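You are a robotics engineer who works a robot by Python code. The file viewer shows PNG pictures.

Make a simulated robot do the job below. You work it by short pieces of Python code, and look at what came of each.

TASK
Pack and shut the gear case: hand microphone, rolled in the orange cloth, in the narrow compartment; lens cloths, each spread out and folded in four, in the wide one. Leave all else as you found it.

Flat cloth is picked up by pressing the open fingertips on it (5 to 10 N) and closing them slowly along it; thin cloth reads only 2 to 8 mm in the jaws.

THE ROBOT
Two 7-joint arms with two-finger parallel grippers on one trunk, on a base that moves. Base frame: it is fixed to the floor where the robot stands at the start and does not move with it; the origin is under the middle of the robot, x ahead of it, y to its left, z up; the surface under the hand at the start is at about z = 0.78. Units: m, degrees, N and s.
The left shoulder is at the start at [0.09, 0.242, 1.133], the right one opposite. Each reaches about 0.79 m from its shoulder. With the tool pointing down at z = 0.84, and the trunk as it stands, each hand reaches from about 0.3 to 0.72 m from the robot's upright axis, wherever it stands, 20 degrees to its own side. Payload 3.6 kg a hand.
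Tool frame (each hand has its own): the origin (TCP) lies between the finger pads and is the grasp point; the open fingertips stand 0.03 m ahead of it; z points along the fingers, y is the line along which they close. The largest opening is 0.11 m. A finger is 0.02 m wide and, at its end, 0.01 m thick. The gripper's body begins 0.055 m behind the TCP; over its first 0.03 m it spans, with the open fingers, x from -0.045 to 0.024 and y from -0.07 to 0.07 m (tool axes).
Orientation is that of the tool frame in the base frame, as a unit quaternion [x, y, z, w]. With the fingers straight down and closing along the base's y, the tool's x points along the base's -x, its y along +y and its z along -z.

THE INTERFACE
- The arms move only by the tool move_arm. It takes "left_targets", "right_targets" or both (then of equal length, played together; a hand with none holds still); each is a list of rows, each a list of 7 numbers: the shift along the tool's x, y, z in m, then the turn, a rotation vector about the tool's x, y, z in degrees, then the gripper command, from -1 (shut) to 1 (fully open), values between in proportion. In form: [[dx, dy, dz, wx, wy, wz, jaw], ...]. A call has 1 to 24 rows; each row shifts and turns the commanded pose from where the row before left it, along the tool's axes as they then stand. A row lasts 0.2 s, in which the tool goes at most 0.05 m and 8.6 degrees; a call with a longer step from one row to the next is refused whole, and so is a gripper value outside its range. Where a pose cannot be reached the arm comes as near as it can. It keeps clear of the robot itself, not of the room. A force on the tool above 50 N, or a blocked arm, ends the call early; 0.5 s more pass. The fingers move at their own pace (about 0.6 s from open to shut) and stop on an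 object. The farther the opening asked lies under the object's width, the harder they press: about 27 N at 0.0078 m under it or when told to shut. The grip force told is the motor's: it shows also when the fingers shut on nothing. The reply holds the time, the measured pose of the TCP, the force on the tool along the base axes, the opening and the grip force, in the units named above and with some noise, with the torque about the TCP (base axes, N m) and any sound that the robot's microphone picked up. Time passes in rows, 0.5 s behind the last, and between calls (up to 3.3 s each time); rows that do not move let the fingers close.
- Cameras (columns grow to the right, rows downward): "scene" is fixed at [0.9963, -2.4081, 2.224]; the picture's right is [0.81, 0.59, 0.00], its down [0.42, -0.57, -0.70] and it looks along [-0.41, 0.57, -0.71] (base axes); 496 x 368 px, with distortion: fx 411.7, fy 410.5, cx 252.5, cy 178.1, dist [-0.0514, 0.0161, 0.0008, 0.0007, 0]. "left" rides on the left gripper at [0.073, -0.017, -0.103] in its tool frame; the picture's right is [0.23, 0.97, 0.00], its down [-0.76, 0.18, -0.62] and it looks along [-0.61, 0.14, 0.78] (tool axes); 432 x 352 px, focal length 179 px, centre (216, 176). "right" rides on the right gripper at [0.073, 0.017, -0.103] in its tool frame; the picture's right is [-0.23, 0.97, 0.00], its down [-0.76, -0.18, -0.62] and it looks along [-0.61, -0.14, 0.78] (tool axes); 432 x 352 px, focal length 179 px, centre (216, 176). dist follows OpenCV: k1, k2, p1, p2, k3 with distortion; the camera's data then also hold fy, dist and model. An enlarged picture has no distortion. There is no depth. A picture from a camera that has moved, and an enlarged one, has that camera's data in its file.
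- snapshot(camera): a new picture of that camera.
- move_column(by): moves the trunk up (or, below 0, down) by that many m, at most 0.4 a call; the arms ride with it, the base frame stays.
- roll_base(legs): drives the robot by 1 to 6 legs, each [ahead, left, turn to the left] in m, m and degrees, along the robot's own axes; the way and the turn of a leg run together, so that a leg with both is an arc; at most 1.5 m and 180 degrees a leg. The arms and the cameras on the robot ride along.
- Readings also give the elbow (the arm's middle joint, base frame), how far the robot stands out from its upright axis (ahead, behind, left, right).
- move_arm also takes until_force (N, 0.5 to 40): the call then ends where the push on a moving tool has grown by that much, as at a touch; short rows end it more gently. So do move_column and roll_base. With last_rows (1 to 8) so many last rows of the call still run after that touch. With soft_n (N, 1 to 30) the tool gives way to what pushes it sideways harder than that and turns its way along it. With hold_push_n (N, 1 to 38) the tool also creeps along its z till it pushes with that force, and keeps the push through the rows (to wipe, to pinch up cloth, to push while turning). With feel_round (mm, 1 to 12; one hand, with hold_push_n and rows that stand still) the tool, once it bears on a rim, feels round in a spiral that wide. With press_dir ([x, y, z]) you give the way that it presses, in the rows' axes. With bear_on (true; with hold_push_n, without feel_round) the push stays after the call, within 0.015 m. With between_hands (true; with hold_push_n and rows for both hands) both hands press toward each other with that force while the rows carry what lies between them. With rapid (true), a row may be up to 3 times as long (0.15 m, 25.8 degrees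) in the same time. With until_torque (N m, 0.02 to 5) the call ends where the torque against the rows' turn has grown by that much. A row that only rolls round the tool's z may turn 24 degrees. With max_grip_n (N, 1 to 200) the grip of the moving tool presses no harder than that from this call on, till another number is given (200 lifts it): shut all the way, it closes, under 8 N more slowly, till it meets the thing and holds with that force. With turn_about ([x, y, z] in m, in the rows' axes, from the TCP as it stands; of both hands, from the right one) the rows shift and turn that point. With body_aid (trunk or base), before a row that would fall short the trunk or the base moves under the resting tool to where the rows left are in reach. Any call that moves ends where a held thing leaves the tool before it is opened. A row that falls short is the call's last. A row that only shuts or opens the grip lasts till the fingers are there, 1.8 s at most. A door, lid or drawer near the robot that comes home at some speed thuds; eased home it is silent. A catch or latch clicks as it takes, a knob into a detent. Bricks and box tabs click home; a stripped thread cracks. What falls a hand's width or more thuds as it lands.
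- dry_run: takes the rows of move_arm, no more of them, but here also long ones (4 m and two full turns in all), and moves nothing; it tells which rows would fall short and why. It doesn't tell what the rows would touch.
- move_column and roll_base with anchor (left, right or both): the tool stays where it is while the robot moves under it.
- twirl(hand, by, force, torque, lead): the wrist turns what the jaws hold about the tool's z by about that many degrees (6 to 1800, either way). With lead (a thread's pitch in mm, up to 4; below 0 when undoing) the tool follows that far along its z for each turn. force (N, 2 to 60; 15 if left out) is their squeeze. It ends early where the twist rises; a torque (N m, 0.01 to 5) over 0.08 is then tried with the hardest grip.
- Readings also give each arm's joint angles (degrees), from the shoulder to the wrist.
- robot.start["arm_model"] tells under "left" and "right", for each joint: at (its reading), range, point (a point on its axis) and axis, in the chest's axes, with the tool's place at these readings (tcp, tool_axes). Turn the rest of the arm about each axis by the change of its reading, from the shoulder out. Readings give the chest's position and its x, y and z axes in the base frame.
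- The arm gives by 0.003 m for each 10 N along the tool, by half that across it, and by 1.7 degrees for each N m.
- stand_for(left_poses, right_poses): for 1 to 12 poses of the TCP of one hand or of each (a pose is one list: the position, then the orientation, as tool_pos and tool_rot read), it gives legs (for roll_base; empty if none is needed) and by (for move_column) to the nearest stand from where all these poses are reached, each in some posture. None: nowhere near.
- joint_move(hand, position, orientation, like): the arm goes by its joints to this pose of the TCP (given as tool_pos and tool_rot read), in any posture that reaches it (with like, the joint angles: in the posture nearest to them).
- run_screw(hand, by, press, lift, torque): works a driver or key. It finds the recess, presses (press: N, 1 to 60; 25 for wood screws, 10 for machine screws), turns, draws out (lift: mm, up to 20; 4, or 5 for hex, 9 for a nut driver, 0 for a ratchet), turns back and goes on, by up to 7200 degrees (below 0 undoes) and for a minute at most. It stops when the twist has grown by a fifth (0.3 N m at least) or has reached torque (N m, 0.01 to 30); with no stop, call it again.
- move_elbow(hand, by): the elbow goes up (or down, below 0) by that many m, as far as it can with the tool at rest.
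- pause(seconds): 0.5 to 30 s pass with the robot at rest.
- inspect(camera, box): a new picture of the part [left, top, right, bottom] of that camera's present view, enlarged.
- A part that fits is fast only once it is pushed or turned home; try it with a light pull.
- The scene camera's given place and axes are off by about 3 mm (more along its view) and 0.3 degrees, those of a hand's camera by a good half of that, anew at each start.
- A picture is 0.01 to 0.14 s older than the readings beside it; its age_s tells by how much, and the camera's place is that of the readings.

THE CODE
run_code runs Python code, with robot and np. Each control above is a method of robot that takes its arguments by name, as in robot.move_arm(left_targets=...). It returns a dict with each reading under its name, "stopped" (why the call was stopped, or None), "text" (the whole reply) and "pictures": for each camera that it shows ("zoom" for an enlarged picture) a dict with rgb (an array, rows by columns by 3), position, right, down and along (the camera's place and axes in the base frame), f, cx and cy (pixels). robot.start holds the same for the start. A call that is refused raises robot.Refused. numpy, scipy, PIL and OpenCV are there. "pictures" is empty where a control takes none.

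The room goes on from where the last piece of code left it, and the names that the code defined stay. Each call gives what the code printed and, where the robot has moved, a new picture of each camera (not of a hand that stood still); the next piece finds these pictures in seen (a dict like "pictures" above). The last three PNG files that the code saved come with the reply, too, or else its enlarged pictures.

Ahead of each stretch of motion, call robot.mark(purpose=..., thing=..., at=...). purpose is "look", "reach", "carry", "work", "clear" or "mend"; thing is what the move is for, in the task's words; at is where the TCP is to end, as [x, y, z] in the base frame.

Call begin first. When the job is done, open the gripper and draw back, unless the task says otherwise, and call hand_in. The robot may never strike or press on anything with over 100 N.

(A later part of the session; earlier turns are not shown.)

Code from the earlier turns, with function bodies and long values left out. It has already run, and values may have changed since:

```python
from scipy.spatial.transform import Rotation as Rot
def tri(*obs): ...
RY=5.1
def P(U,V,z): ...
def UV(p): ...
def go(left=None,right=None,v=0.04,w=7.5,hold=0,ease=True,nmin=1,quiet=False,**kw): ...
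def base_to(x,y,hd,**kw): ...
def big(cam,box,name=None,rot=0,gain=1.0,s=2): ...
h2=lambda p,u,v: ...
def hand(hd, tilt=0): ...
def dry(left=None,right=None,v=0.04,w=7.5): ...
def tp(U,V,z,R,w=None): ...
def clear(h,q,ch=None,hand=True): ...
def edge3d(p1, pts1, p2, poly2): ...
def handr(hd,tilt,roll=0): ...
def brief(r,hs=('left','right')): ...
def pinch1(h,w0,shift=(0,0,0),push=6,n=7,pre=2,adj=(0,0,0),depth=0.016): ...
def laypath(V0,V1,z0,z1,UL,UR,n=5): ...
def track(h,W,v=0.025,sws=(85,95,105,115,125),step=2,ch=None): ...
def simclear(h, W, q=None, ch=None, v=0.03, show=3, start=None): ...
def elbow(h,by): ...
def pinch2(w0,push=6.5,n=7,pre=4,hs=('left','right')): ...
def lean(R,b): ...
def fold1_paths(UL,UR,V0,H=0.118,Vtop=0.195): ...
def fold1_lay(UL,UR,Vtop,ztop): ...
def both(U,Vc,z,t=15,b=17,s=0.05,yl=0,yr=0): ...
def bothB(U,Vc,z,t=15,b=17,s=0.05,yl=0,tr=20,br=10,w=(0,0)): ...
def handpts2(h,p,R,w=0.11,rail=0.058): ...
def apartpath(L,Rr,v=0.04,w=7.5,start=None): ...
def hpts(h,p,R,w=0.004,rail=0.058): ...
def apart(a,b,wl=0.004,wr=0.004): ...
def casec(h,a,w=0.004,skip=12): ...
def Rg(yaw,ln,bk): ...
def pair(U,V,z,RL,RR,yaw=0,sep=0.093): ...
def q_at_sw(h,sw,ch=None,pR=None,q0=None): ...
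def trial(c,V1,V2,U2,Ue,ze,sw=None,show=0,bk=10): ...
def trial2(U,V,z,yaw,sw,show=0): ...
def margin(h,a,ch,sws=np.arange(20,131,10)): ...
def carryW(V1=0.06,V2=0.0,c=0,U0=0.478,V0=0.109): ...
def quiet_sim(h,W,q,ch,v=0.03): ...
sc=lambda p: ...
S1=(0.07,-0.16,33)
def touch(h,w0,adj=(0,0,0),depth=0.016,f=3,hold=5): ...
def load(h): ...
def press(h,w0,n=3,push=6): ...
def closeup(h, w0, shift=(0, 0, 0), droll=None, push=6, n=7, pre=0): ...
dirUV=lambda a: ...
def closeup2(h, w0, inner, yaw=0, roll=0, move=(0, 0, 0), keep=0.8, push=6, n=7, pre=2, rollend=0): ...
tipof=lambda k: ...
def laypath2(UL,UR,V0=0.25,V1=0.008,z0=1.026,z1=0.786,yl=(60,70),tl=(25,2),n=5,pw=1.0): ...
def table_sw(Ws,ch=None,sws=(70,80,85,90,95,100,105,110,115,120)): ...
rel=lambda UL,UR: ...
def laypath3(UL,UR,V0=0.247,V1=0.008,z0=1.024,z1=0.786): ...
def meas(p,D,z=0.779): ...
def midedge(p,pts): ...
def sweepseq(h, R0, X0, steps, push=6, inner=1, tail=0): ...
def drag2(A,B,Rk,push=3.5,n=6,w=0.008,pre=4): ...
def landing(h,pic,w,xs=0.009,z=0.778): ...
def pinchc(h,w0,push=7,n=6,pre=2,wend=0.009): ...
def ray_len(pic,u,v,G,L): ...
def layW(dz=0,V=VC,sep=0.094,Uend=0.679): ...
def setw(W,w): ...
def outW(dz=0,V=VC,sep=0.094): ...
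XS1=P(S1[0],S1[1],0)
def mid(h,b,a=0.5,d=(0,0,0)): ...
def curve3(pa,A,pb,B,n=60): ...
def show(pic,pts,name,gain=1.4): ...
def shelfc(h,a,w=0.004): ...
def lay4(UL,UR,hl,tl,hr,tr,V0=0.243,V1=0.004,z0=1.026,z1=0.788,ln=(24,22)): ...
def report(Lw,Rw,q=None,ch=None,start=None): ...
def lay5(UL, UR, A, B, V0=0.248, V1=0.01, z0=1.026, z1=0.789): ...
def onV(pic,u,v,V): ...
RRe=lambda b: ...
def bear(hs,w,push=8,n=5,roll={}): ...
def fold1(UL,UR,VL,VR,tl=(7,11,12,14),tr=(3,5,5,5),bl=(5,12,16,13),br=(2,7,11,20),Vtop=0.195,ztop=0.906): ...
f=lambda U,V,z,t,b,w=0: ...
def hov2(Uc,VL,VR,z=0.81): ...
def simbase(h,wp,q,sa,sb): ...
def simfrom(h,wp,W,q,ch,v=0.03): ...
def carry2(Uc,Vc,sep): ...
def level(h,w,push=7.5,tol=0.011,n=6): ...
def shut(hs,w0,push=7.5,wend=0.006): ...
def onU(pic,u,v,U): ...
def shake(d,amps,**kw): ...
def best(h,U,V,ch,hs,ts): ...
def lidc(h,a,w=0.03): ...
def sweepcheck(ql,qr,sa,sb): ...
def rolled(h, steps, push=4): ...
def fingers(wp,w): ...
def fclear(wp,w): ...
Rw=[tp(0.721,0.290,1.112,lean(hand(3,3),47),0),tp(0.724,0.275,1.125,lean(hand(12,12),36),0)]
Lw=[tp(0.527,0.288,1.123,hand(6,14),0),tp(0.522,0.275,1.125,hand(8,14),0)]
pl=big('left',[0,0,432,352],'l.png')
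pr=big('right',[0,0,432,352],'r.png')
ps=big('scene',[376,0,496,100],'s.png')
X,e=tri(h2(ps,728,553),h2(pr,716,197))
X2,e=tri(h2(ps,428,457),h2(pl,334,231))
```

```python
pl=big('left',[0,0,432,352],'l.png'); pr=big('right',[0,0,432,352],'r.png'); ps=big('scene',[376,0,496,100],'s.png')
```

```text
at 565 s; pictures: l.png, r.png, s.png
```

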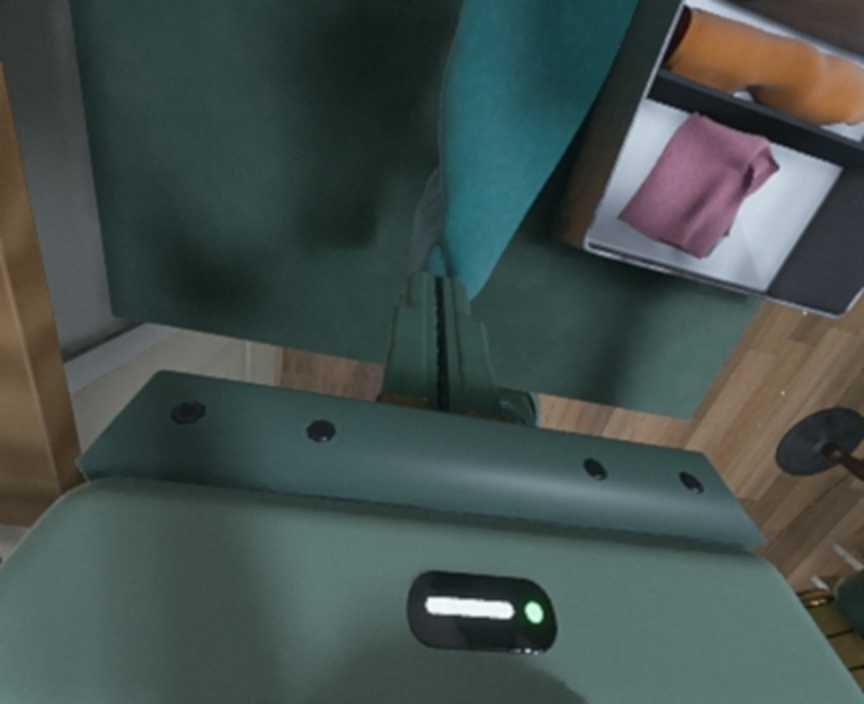

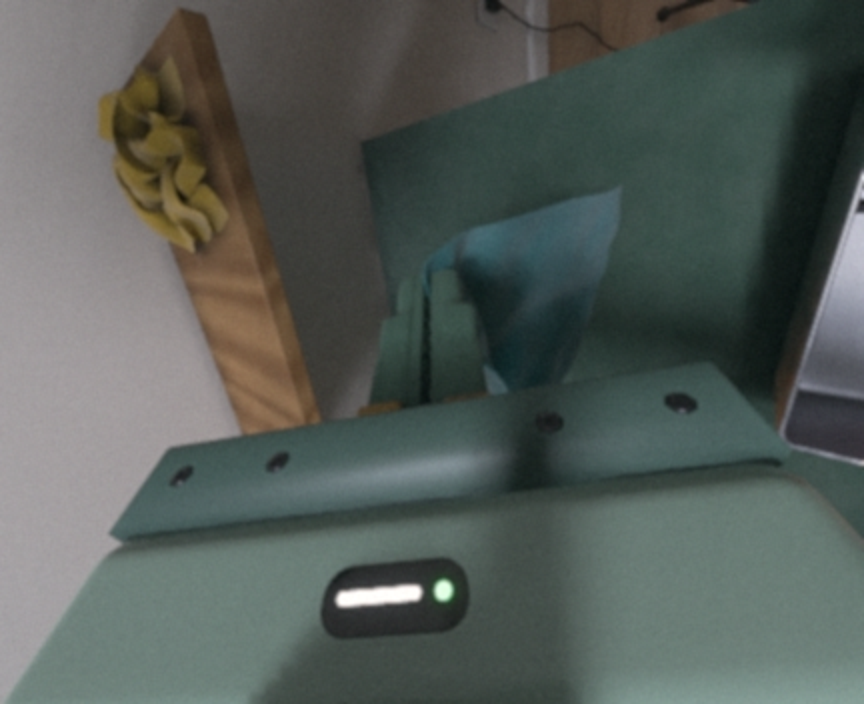

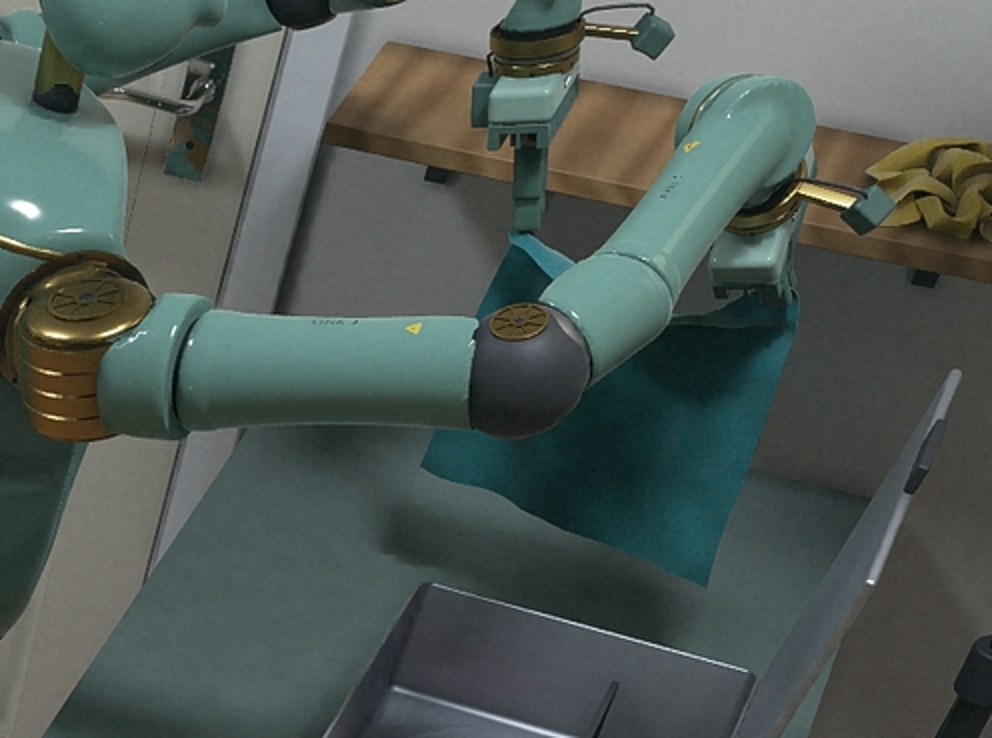

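```python
print(onV(ps,420,466,0.11),onV(ps,708,587,0.07),onV(ps,540,515,0.10))
X,e=tri(h2(ps,708,587),h2(pr,621,187));print(UV(X),e)
print(np.linalg.norm(onV(ps,420,466,0.11)-UV(X)))
```

```text
[0.4896 0.11   0.8925] [0.7503 0.07   0.8694] [0.6    0.1    0.8802]
[0.7487 0.0667 0.8711] [0.0016, 0.0016]
0.26355689443313773
at 565 s; pictures: none, as the robot has not moved
```

```python
def lay6(UL,UR,A,B,VL,VR,zL,zR,z1=0.788):
    return lay5(UL,UR,A,B,V0=VL[0],V1=VL[1],z0=zL,z1=z1)[0],lay5(UL,UR,A,B,V0=VR[0],V1=VR[1],z0=zR,z1=z1)[1]
LL,LR=lay6(0.368,0.587,((25,22,20),(10,15,0)),((18,28,23),(4,26,-8)),(0.257,0.026),(0.257,0.009),1.021,1.038)
ML_=[tp(0.44,0.125,1.085,lean(hand(16,19),6),0),tp(0.378,0.20,1.04,lean(hand(24,22),16),0),LL[0]]
MR_=[tp(0.652,0.112,1.095,lean(hand(16,22),28),0),tp(0.596,0.197,1.056,lean(hand(18,28),24),0),LR[0]]
report(ML_,MR_)
s,ql=quiet_sim('left',ML_,None,None);print(s,np.round(ql))
s,qr=quiet_sim('right',MR_,None,None);print(s,np.round(qr))
st={'left':LL[0][:2],'right':LR[0][:2]}
report(LL[1:],LR[1:],start=st)
print(simfrom('left',LL[0],LL[1:],ql,None)); print(simfrom('right',LR[0],LR[1:],qr,None))
print(dry(ML_+LL[1:],MR_+LR[1:]))
```

```text
shelf L [167 162 157 151 142 129 113  97  80  61  41  30]
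shelf R [206 197 186 174 161 143 124 103  83  63  44  31]
apart [77 78 80 81 81 79 75 71 68 65 63 62]
case R 0.241
left min clearance 55 mm max err 0.000 end swivel 116 [ 118.   42.  -92.  133.  116. -125.  -60.]
right min clearance 130 mm max err 0.000 end swivel 125 [ 114.    3.  -94.   74. -136.   82.   75.]
shelf L [ 32  42  56  71  88 107 124 140 157 173 189 205 223 237 244]
shelf R [ 37  48  60  73  89 108 125 143 162 183 193 204 216 229 236]
apart [61 58 56 54 52 49 47 44 42 40 38 37 35 32 31]
case R 0.03
('left min clearance 21 mm max err 0.000 end swivel 107', array([  80.7089,   14.6751, -100.1593,  124.2595,   84.2297, -107.698 ,  -56.7   ]))
('right min clearance 131 mm max err 0.000 end swivel 126', array([ 102.3795,   18.717 , -118.8388,  100.7517, -144.5339,   95.501 ,   88.3411]))
True
at 565 s; pictures: scene
```

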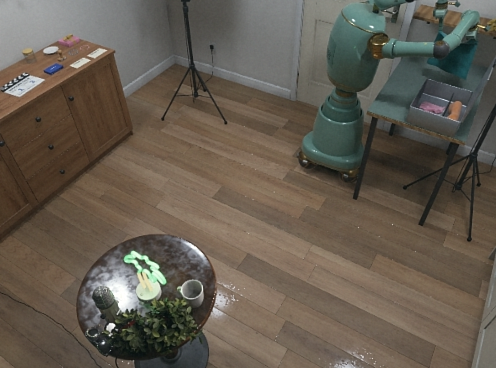

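```python
robot.mark(purpose='carry',thing='teal lens cloth',at=[float(v) for v in LL[0][0]])
r=go(ML_,MR_,v=0.022,hold=2)
simclear('left',LL[1:],show=2)
pl=big('left',[0,0,432,352],'l.png'); pr=big('right',[0,0,432,352],'r.png'); ps=big('scene',[376,0,496,100],'s.png')
```

```text
left tip [0.3687 0.2562 1.0211] F [-0.1, 0.3, -0.3] w 0.0017 g 27.2 q [ 118   42  -92  133  116 -125  -59] elb [0.116 0.382 1.203] clr 0.055
  right tip [0.5874 0.2569 1.0373] F [0.0, 0.2, 0.0] w 0.0017 g 27.3 q [ 113    3  -93   74 -137   82   74] elb [ 0.53  -0.136  1.195] 
   0 [0.36 0.23 1.04] err0.000 sw116 clr56 [ 117   41  -93  134  116 -124  -59] [0.12 0.38 1.2 ]
   2 [0.36 0.19 0.99] err0.000 sw118 clr65 [ 112   36  -94  135  112 -121  -55] [0.15 0.37 1.18]
   4 [0.36 0.15 0.95] err0.000 sw117 clr44 [ 105   30  -95  135  107 -118  -52] [0.18 0.36 1.15]
   6 [0.36 0.11 0.91] err0.000 sw115 clr26 [  98   25  -97  133  101 -116  -51] [0.2  0.34 1.11]
   8 [0.36 0.07 0.87] err0.000 sw112 clr21 [  91   20  -98  130   94 -113  -52] [0.22 0.32 1.07]
   10 [0.36 0.03 0.83] err0.000 sw108 clr36 [  83   16 -100  126   86 -109  -56] [0.23 0.3  1.03]
   11 [0.36 0.02 0.82] err0.000 sw107 clr42 [  81   15 -100  124   84 -108  -57] [0.23 0.29 1.02]
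left min clearance 21 mm max err 0.000 end swivel 107
at 570 s; pictures: scene, right, left, l.png, r.png, s.png
```

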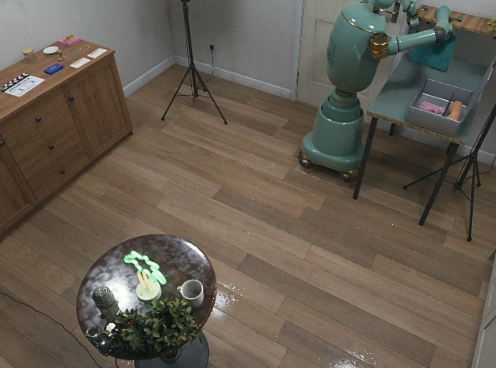

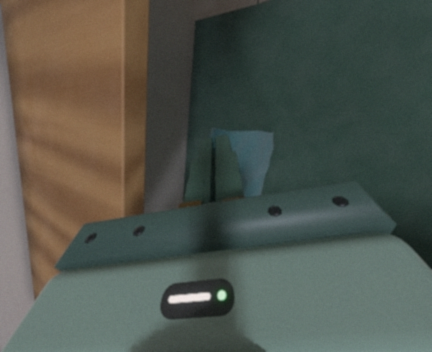

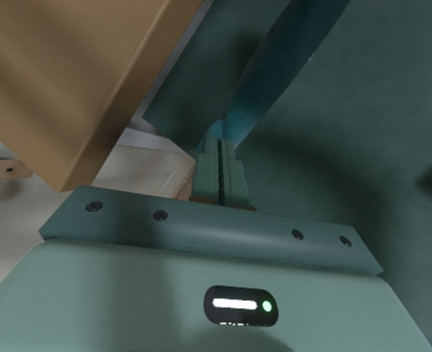

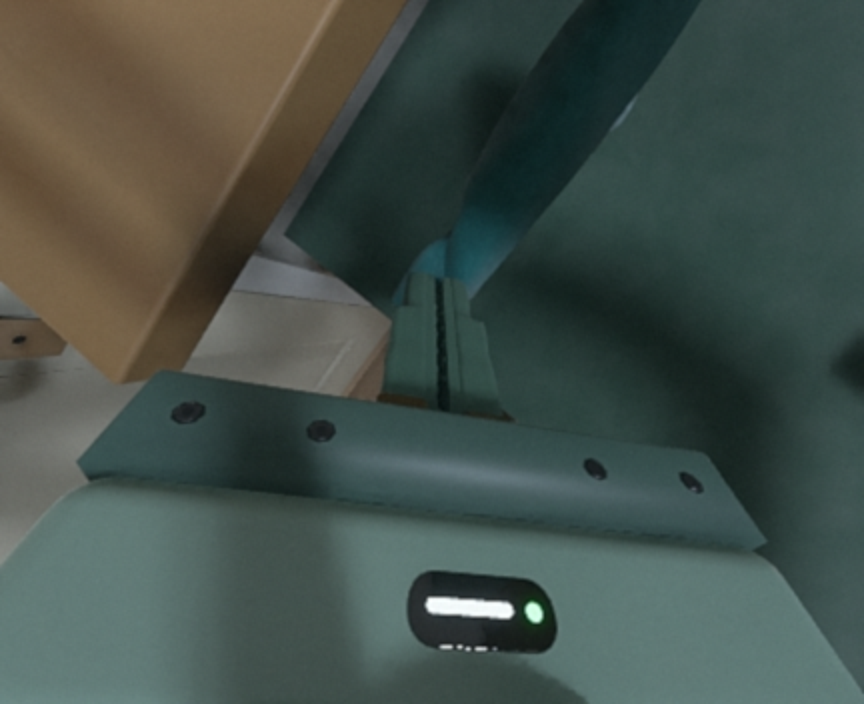

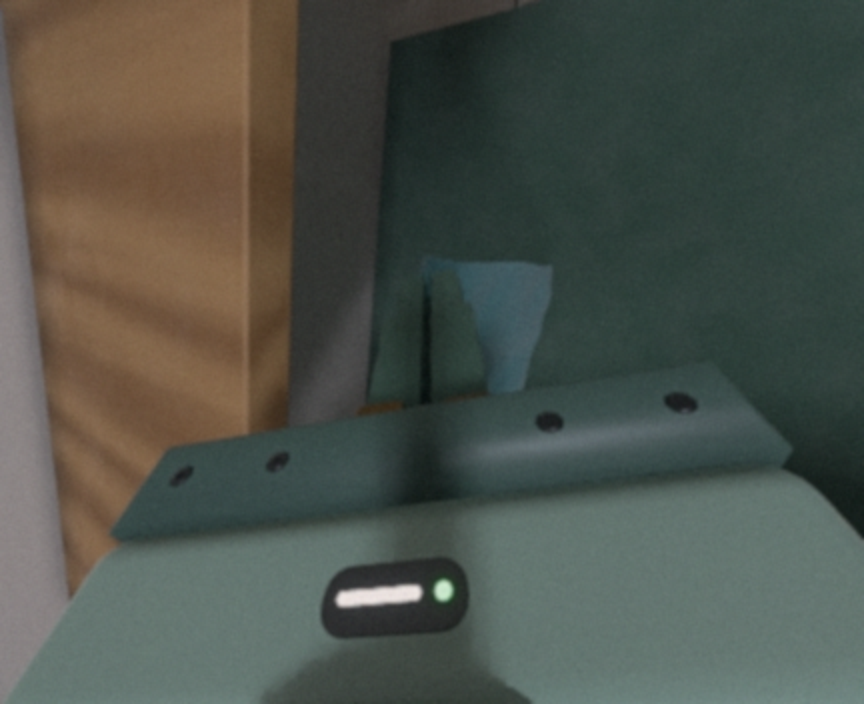

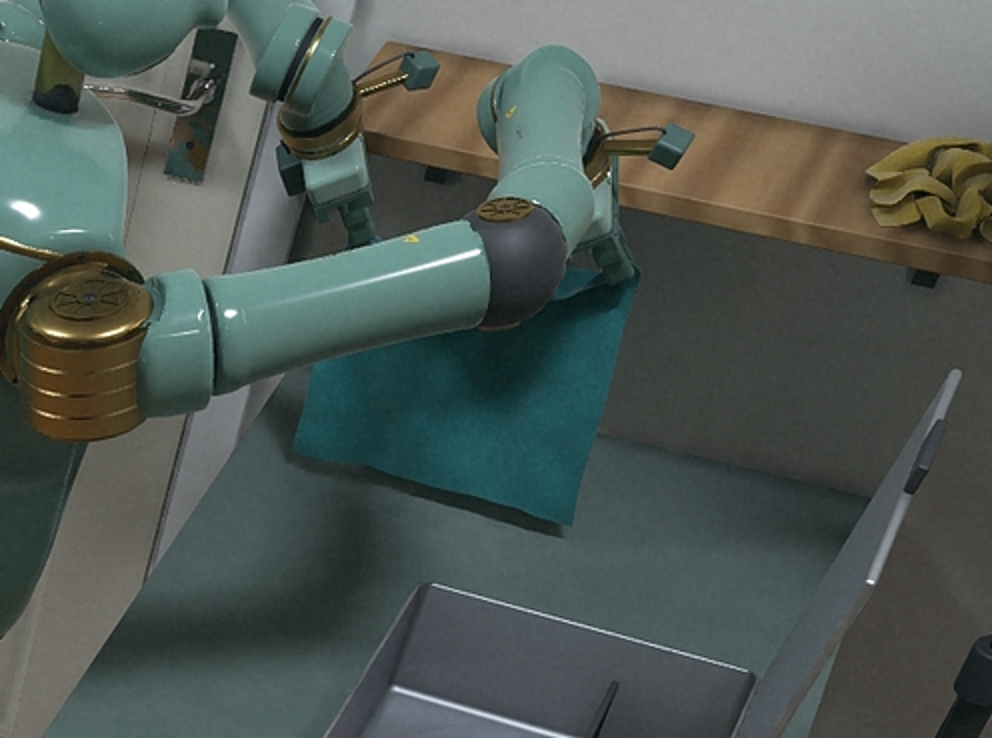

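```python
print(onV(ps,294,449,0.257),onV(ps,573,525,0.257))
robot.mark(purpose='work',thing='spread out the teal lens cloth',at=[float(v) for v in LL[-1][0]])
def between(a,b,t): return (a[0]+(b[0]-a[0])*t,a[1]*Rot.from_rotvec((a[1].inv()*b[1]).as_rotvec()*t),a[2])
r=go(LL[1:4]+[between(LL[3],LL[4],0.55)],LR[1:4]+[between(LR[3],LR[4],0.55)],v=0.02)
pl=big('left',[0,0,432,352],'l.png'); pr=big('right',[0,0,432,352],'r.png'); ps=big('scene',[376,20,496,120],'s.png')
```

```text
[0.3576 0.257  0.8032] [0.6195 0.257  0.797 ]
  left tip [0.3675 0.0522 0.8128] F [0.1, 0.4, -0.3] w 0.0017 g 26.8 q [  86   17 -100  128   89 -110  -53] elb [0.227 0.307 1.045] clr 0.026
  right tip [0.588  0.0364 0.8167] F [-0.2, 0.6, 0.0] w 0.0017 g 26.7 q [ 104   18 -116  101 -144   95   87] elb [ 0.574 -0.208  1.135]
at 574 s; pictures: scene, right, left, l.png, r.png, s.png
```

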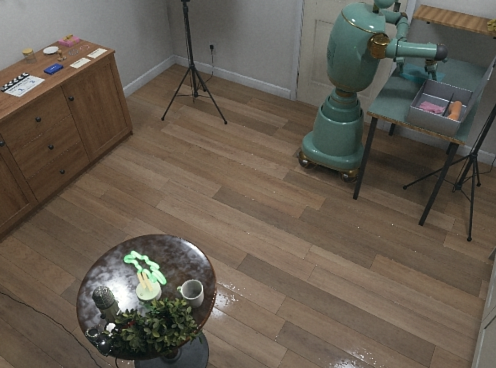

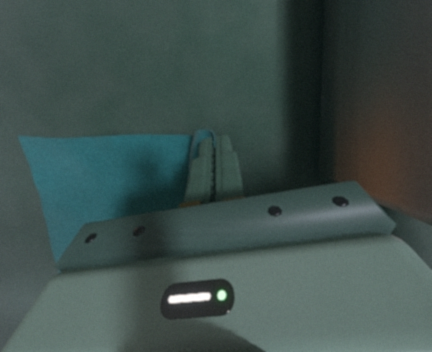

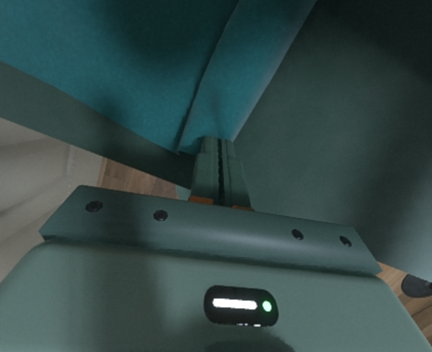

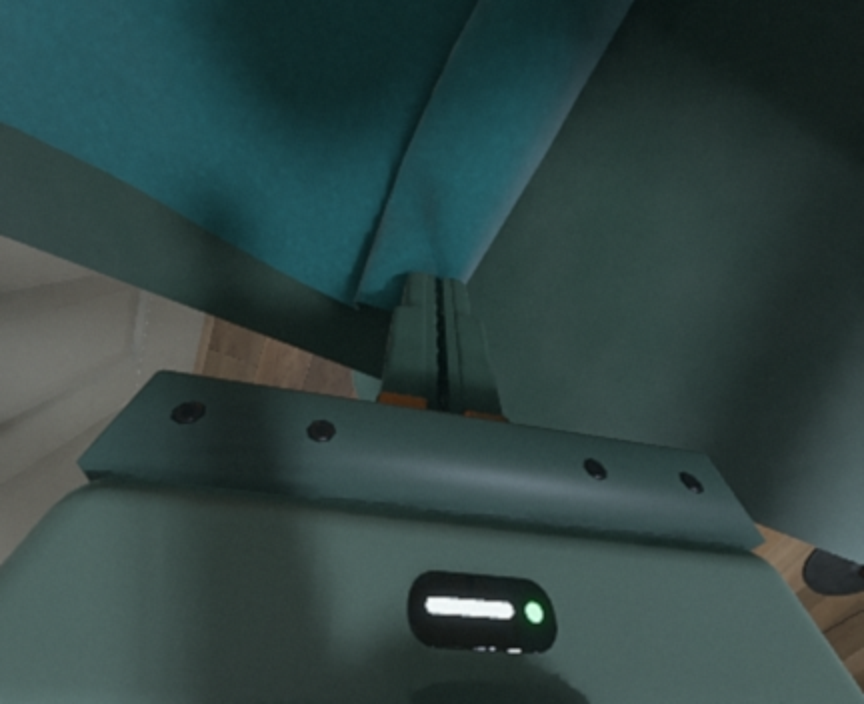

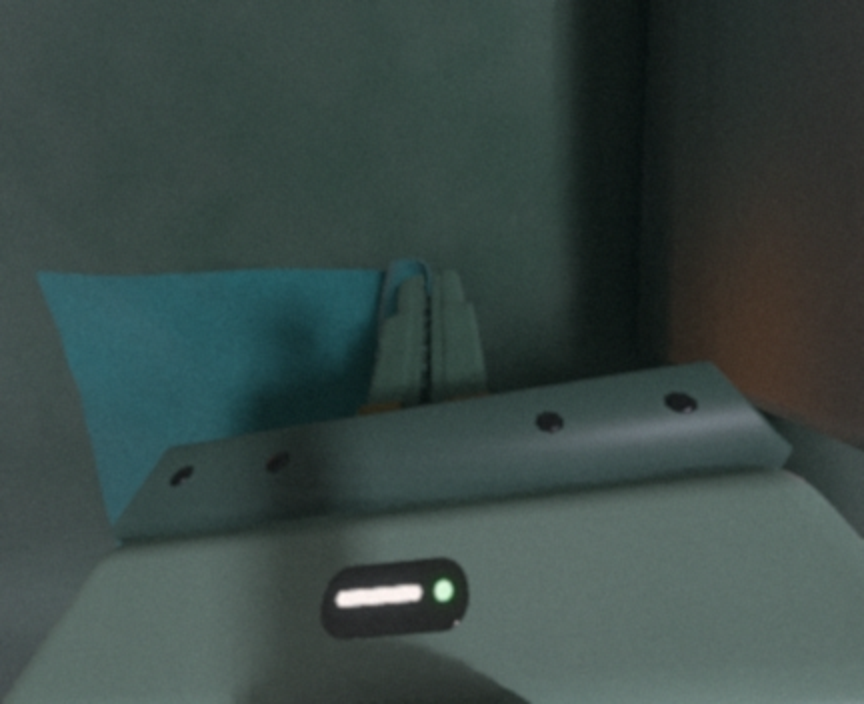

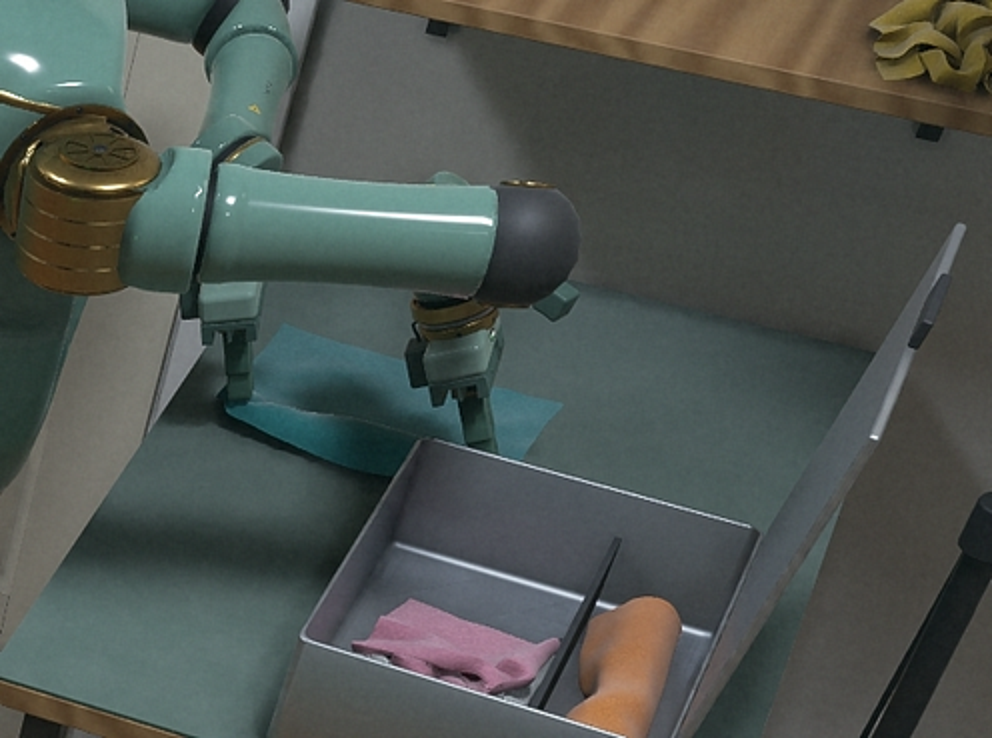

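```python
pl2=big('left',[160,70,280,170],'l.png',gain=1.6); pr2=big('right',[160,100,260,180],'r.png',gain=1.6); ps2=big('scene',[398,62,448,92],'s.png',gain=1.5)
```

```text
at 574 s; pictures: l.png, r.png, s.png
```

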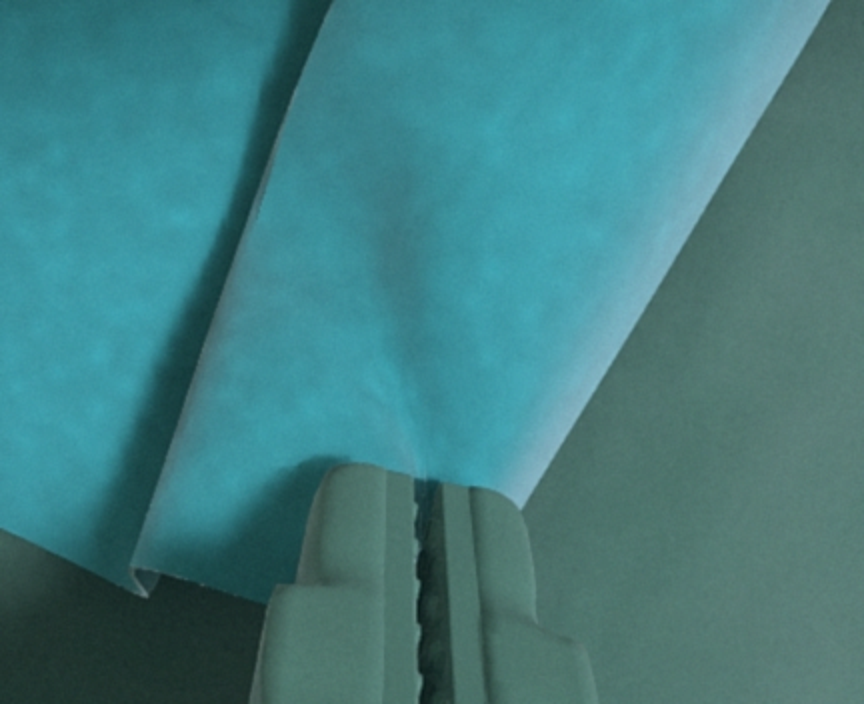

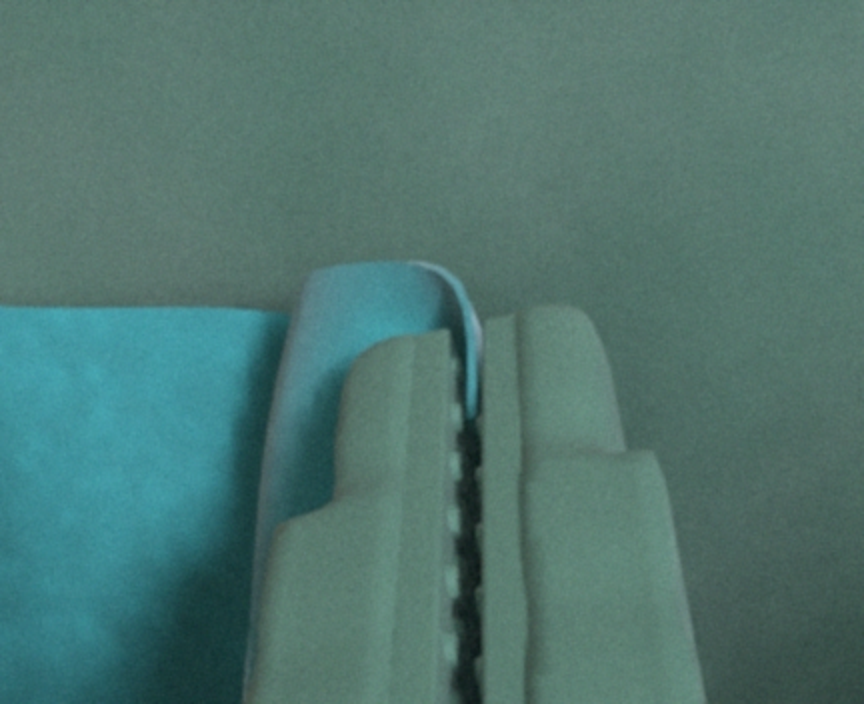

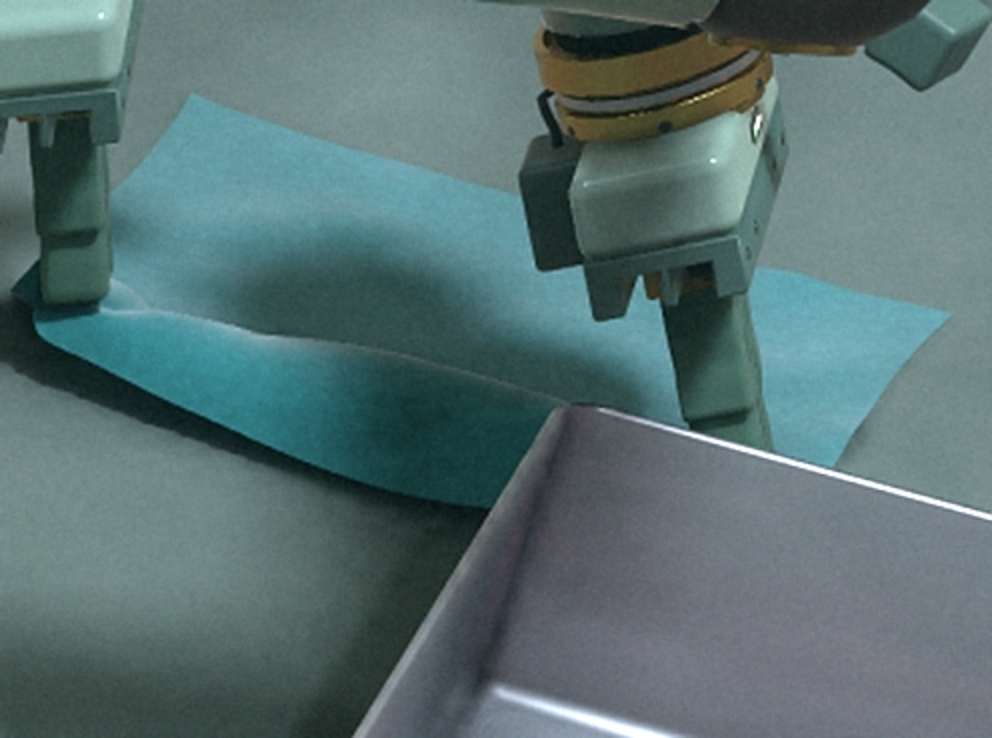

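```python
meas(ps2,{'BL':(190,93),'BR':(950,315),'Rside':(835,465),'flap mid':(400,492),'flap mid z.79':(400,492,0.79),'flap L':(36,330,0.80),'crest':(400,355,0.81),'Lside':(110,190)})
meas(pr,{'BR':(38,271),'side':(380,268)})
meas(pl,{'side1':(0,123),'side2':(345,303),'crestL':(357,300,0.805),'crest':(480,0,0.81),'flap':(635,0,0.795),'flap0':(470,285,0.805)})
```

```text
BL [0.35  0.263 0.779];  BR [0.618 0.242 0.779];  Rside [0.607 0.125 0.779];  flap mid [0.486 0.036 0.779];  flap mid z.79 [0.489 0.017 0.79 ];  flap L [0.357 0.04  0.8  ];  crest [0.47  0.067 0.81 ];  Lside [0.346 0.182 0.779];
  BR [0.62  0.245 0.779];  side [0.602 0.063 0.779];
  side1 [0.352 0.249 0.779];  side2 [0.337 0.088 0.779];  crestL [0.349 0.081 0.805];  crest [0.462 0.078 0.81 ];  flap [0.493 0.028 0.795];  flap0 [0.376 0.038 0.805];
at 574 s; pictures: none, as the robot has not moved
```

```python
Lw=[tp(0.363,0.040,0.818,lean(hand(11,15),1),0),tp(0.361,0.024,0.815,lean(hand(10,15),0),0)]
Rw=[tp(0.592,0.018,0.821,lean(hand(5,26),-8),0),tp(0.593,-0.002,0.817,lean(hand(4,26),-13),0)]
report(Lw,Rw);print(quiet_sim('left',Lw,None,None)[0])
r=go(Lw,Rw,v=0.01,hold=2)
pl=big('left',[0,0,432,352],'l.png',gain=1.3); pr=big('right',[0,0,432,352],'r.png',gain=1.3); ps2=big('scene',[398,62,448,92],'s.png',gain=1.5)
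```

```text
shelf L [228 240]
shelf R [219 223]
apart [42 42]
case R 0.027
left min clearance 22 mm max err 0.000 end swivel 110
  left tip [0.3629 0.0247 0.8159] F [4.8, 0.4, 0.2] w 0.0017 g 27.1 q [  85   14  -99  128   89 -109  -53] elb [0.236 0.296 1.041] clr 0.022
  right tip [ 0.5912 -0.0022  0.8167] F [-5.2, 0.7, 0.1] w 0.0017 g 27.2 q [ 107   18 -119  101 -140  100   82] elb [ 0.575 -0.21   1.146]
at 575 s; pictures: scene, right, left, l.png, r.png, s.png
```

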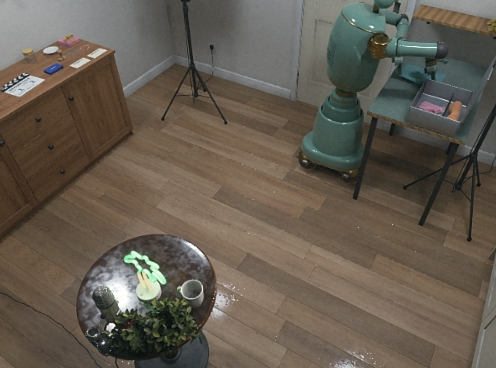

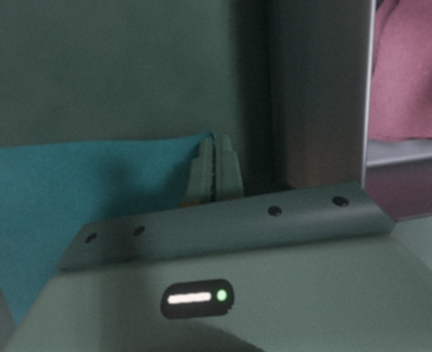

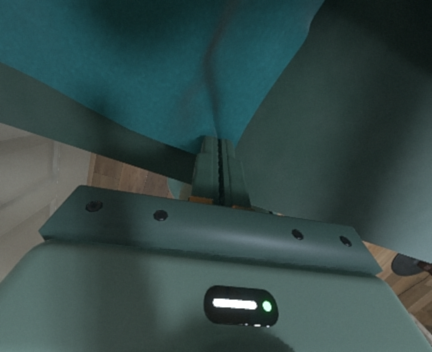

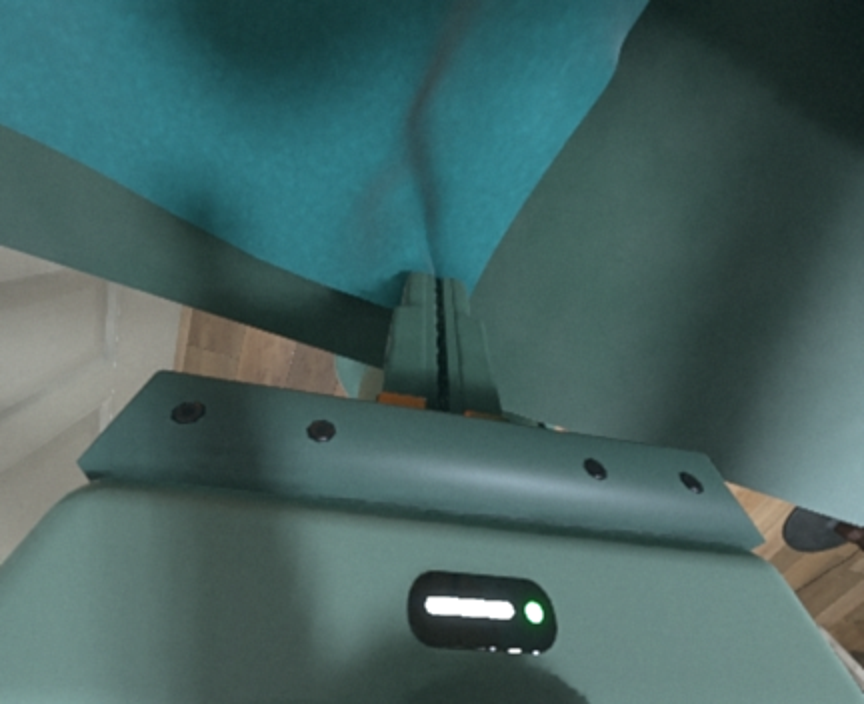

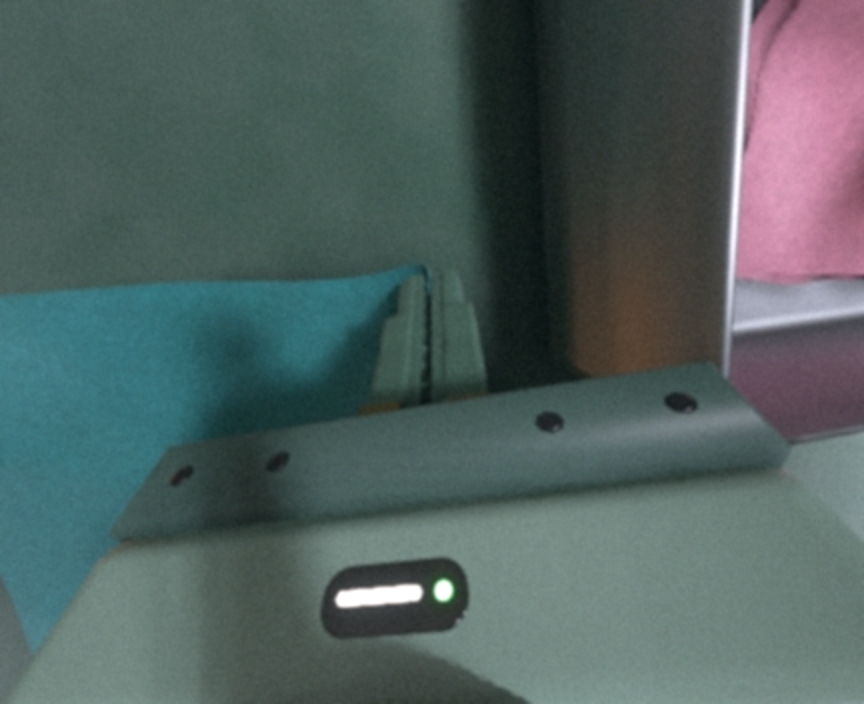

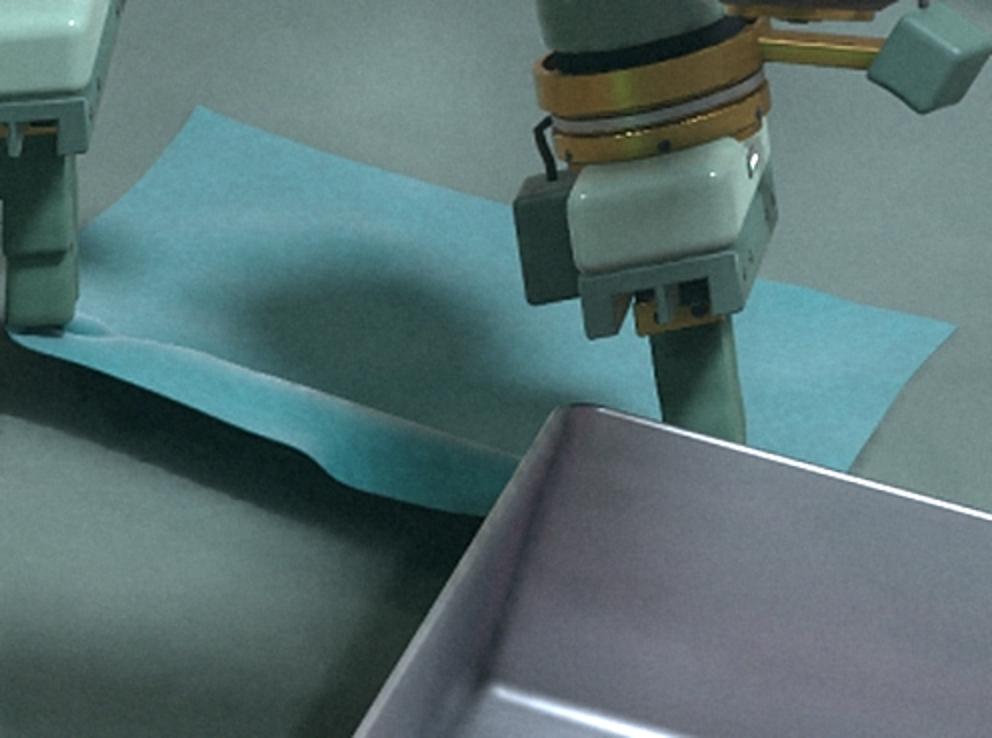

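```python
Lw=[tp(0.3625,0.021,0.800,lean(hand(9,13),0),0),tp(0.363,0.020,0.788,lean(hand(8,11),0),0)]
Rw=[tp(0.5915,-0.005,0.801,lean(hand(4,26),-14),0),tp(0.591,-0.006,0.789,lean(hand(3,26),-15),0)]
report(Lw,Rw);print(quiet_sim('left',Lw,None,None)[0])
r=go(Lw,Rw,v=0.01,hold=1)
pl=big('left',[0,0,432,352],'l.png',gain=1.3); pr=big('right',[0,0,432,352],'r.png',gain=1.3); ps2=big('scene',[394,62,448,94],'s.png',gain=1.5)
```

```text
shelf L [243 244]
shelf R [227 228]
apart [34 27]
case R 0.024
left min clearance 35 mm max err 0.000 end swivel 108
  left tip [0.3629 0.0191 0.7876] F [5.1, 0.6, 0.0] w 0.0017 g 27.4 q [  82   13 -100  122   89 -106  -60] elb [0.236 0.289 1.023] clr 0.033
  right tip [ 0.5913 -0.0061  0.7895] F [-5.3, 0.4, 0.2] w 0.0017 g 26.8 q [ 104   16 -121   97 -141  100   82] elb [ 0.571 -0.198  1.128]
at 576 s; pictures: scene, right, left, l.png, r.png, s.png
```

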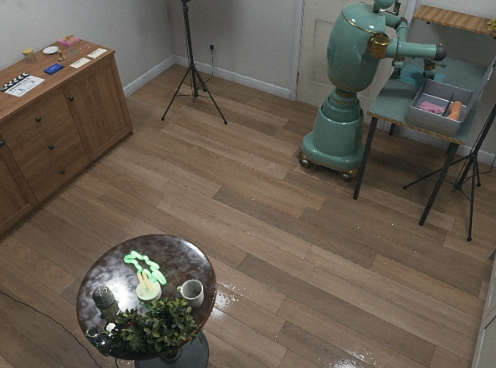

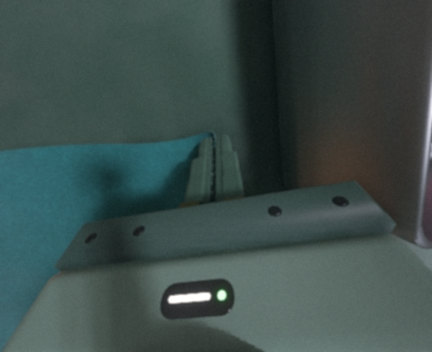

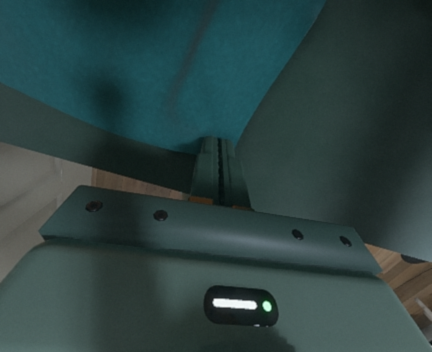

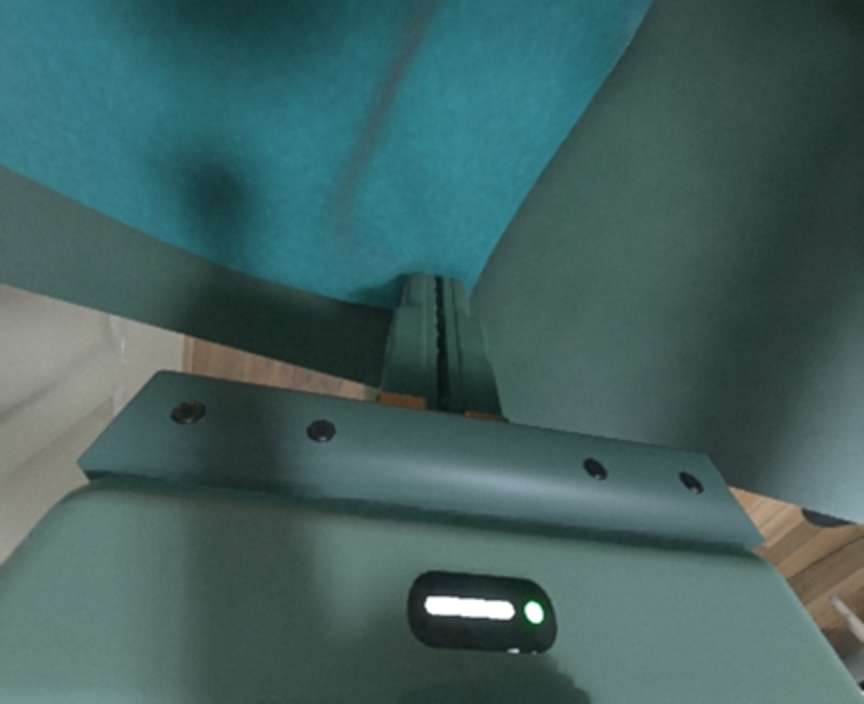

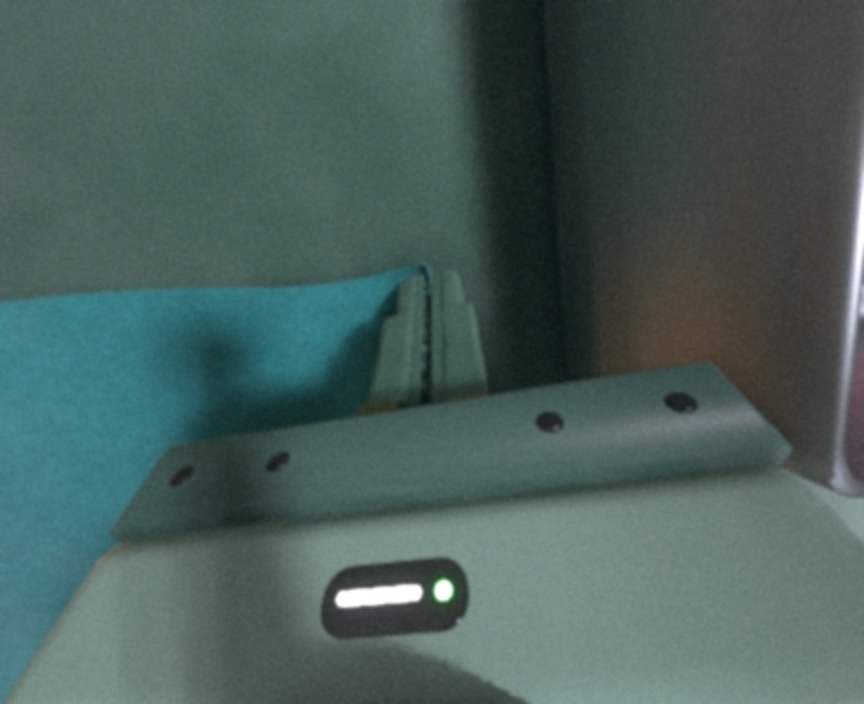

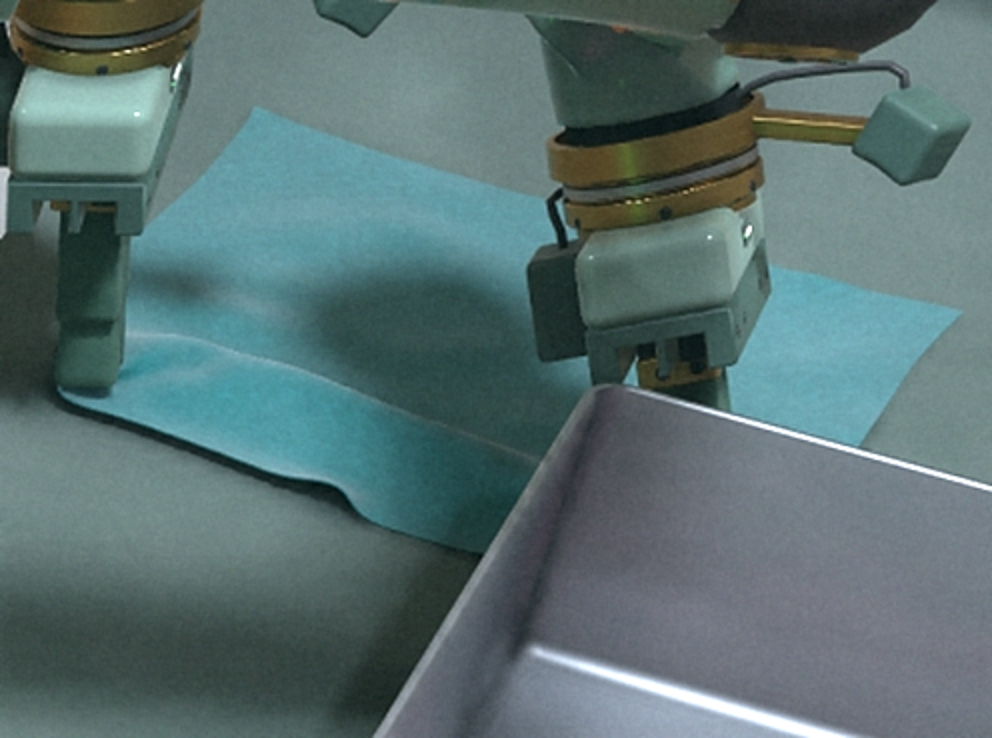

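```python
Lw=[tp(0.364,0.013,0.787,lean(hand(8,11),0),0),tp(0.364,0.010,0.787,lean(hand(8,11),0),0.012),tp(0.364,-0.006,0.788,lean(hand(7,10),0),0.016)]
Rw=[tp(0.590,-0.013,0.788,lean(hand(3,25),-17),0),tp(0.590,-0.016,0.788,lean(hand(3,25),-18),0.012),tp(0.590,-0.030,0.789,lean(hand(2,23),-23),0.014)]
L2=[tp(0.364,0.005,0.812,lean(hand(6,9),0),0.02),tp(0.365,0.07,0.825,lean(hand(3,6),0),0.035),tp(0.366,0.130,0.815,hand(0,3),0.04)]
R2=[tp(0.590,-0.012,0.815,lean(hand(2,20),-18),0.02),tp(0.591,0.055,0.828,lean(hand(1,11),-7),0.035),tp(0.592,0.116,0.815,hand(0,2),0.04)]
report(Lw+L2,Rw+R2);simclear('left',Lw+L2,show=2);print(quiet_sim('right',Rw+R2,None,None)[0])
```

```text
shelf L [253 268 255 236 209 182 158 135 124]
shelf R [229 227 213 200 184 170 156 143 137]
apart [30 36 40 41 45 51 58 64 67]
case R 0.015
   0 [0.36 0.01 0.82] err0.000 sw108 clr31 [  82   12 -100  122   89 -107  -59] [0.24 0.28 1.02]
   2 [0.36 0.01 0.84] err0.000 sw110 clr11 [  86   11  -97  122   97 -108  -61] [0.25 0.28 1.04]
   4 [0.36 0.06 0.85] err0.000 sw106 clr22 [  87   21  -94  123  101 -107  -73] [0.21 0.32 1.05]
   6 [0.36 0.12 0.85] err0.000 sw101 clr24 [  85   29  -92  120  103 -106  -87] [0.18 0.35 1.05]
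   7 [0.36 0.13 0.84] err0.000 sw100 clr25 [  85   31  -91  119  104 -105  -91] [0.17 0.35 1.05]
left min clearance 11 mm max err 0.000 end swivel 100
right min clearance 136 mm max err 0.000 end swivel 112
at 576 s; pictures: none, as the robot has not moved
```

```python
for t1,t2 in((14,12),(18,14),(20,16)):
    Lw=[tp(0.364,0.013,0.787,lean(hand(8,12),0),0),tp(0.364,0.010,0.787,lean(hand(8,12),0),0.012),tp(0.364,-0.006,0.788,lean(hand(7,13),0),0.016)]
    L2=[tp(0.36,0.005,0.806,lean(hand(6,t1),0),0.02),tp(0.360,0.07,0.816,lean(hand(3,t2),0),0.035),tp(0.366,0.130,0.815,hand(0,3),0.04)]
    print(t1,t2,quiet_sim('left',Lw+L2,None,None)[0]); report(Lw+L2,Rw+R2)
```

```text
14 12 left min clearance 21 mm max err 0.000 end swivel 102
shelf L [254 270 258 240 212 185 160 136 124]
shelf R [229 227 213 200 184 170 156 143 137]
apart [32 44 54 59 64 70 71 69 67]
case R 0.015
18 14 left min clearance 20 mm max err 0.000 end swivel 103
shelf L [254 270 260 242 213 185 160 136 124]
shelf R [229 227 213 200 184 170 156 143 137]
apart [32 45 62 68 71 75 74 70 67]
case R 0.015
20 16 left min clearance 18 mm max err 0.000 end swivel 104
shelf L [254 270 262 243 214 186 160 136 124]
shelf R [229 227 213 200 184 170 156 143 137]
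apart [32 46 67 73 76 79 76 71 67]
case R 0.015
at 576 s; pictures: none, as the robot has not moved
```

```python
L2=[tp(0.36,0.005,0.806,lean(hand(6,14),0),0.02),tp(0.360,0.07,0.816,lean(hand(3,12),0),0.035),tp(0.366,0.130,0.815,hand(0,3),0.04)]
Rw[2]=tp(0.590,-0.028,0.789,lean(hand(2,23),-23),0.014)
robot.mark(purpose='work',thing='spread out the teal lens cloth',at=[float(v) for v in Lw[-1][0]])
r=go(Lw,Rw,v=0.006,quiet=True)
if not r['stopped']:
    robot.mark(purpose='reach',thing='side edges of the teal lens cloth',at=[float(v) for v in L2[-1][0]])
    r=go(L2,R2,v=0.025)
pl=big('left',[0,0,432,352],'l.png',gain=1.3); pr=big('right',[0,0,432,352],'r.png',gain=1.3); ps2=big('scene',[390,58,450,98],'s.png',gain=1.5)
```

```text
left tip [0.3665 0.1299 0.8146] F [-0.3, 0.3, -0.1] w 0.0395 g 0.1 q [  85   31  -92  120  103 -104  -92] elb [0.169 0.354 1.053] clr 0.024
  right tip [0.5921 0.1163 0.8147] F [-0.2, 0.6, 0.2] w 0.0392 g 0.1 q [  96   10 -101   66 -119   92   63] elb [ 0.554 -0.165  1.1  ]
at 581 s; pictures: scene, right, left, l.png, r.png, s.png
```

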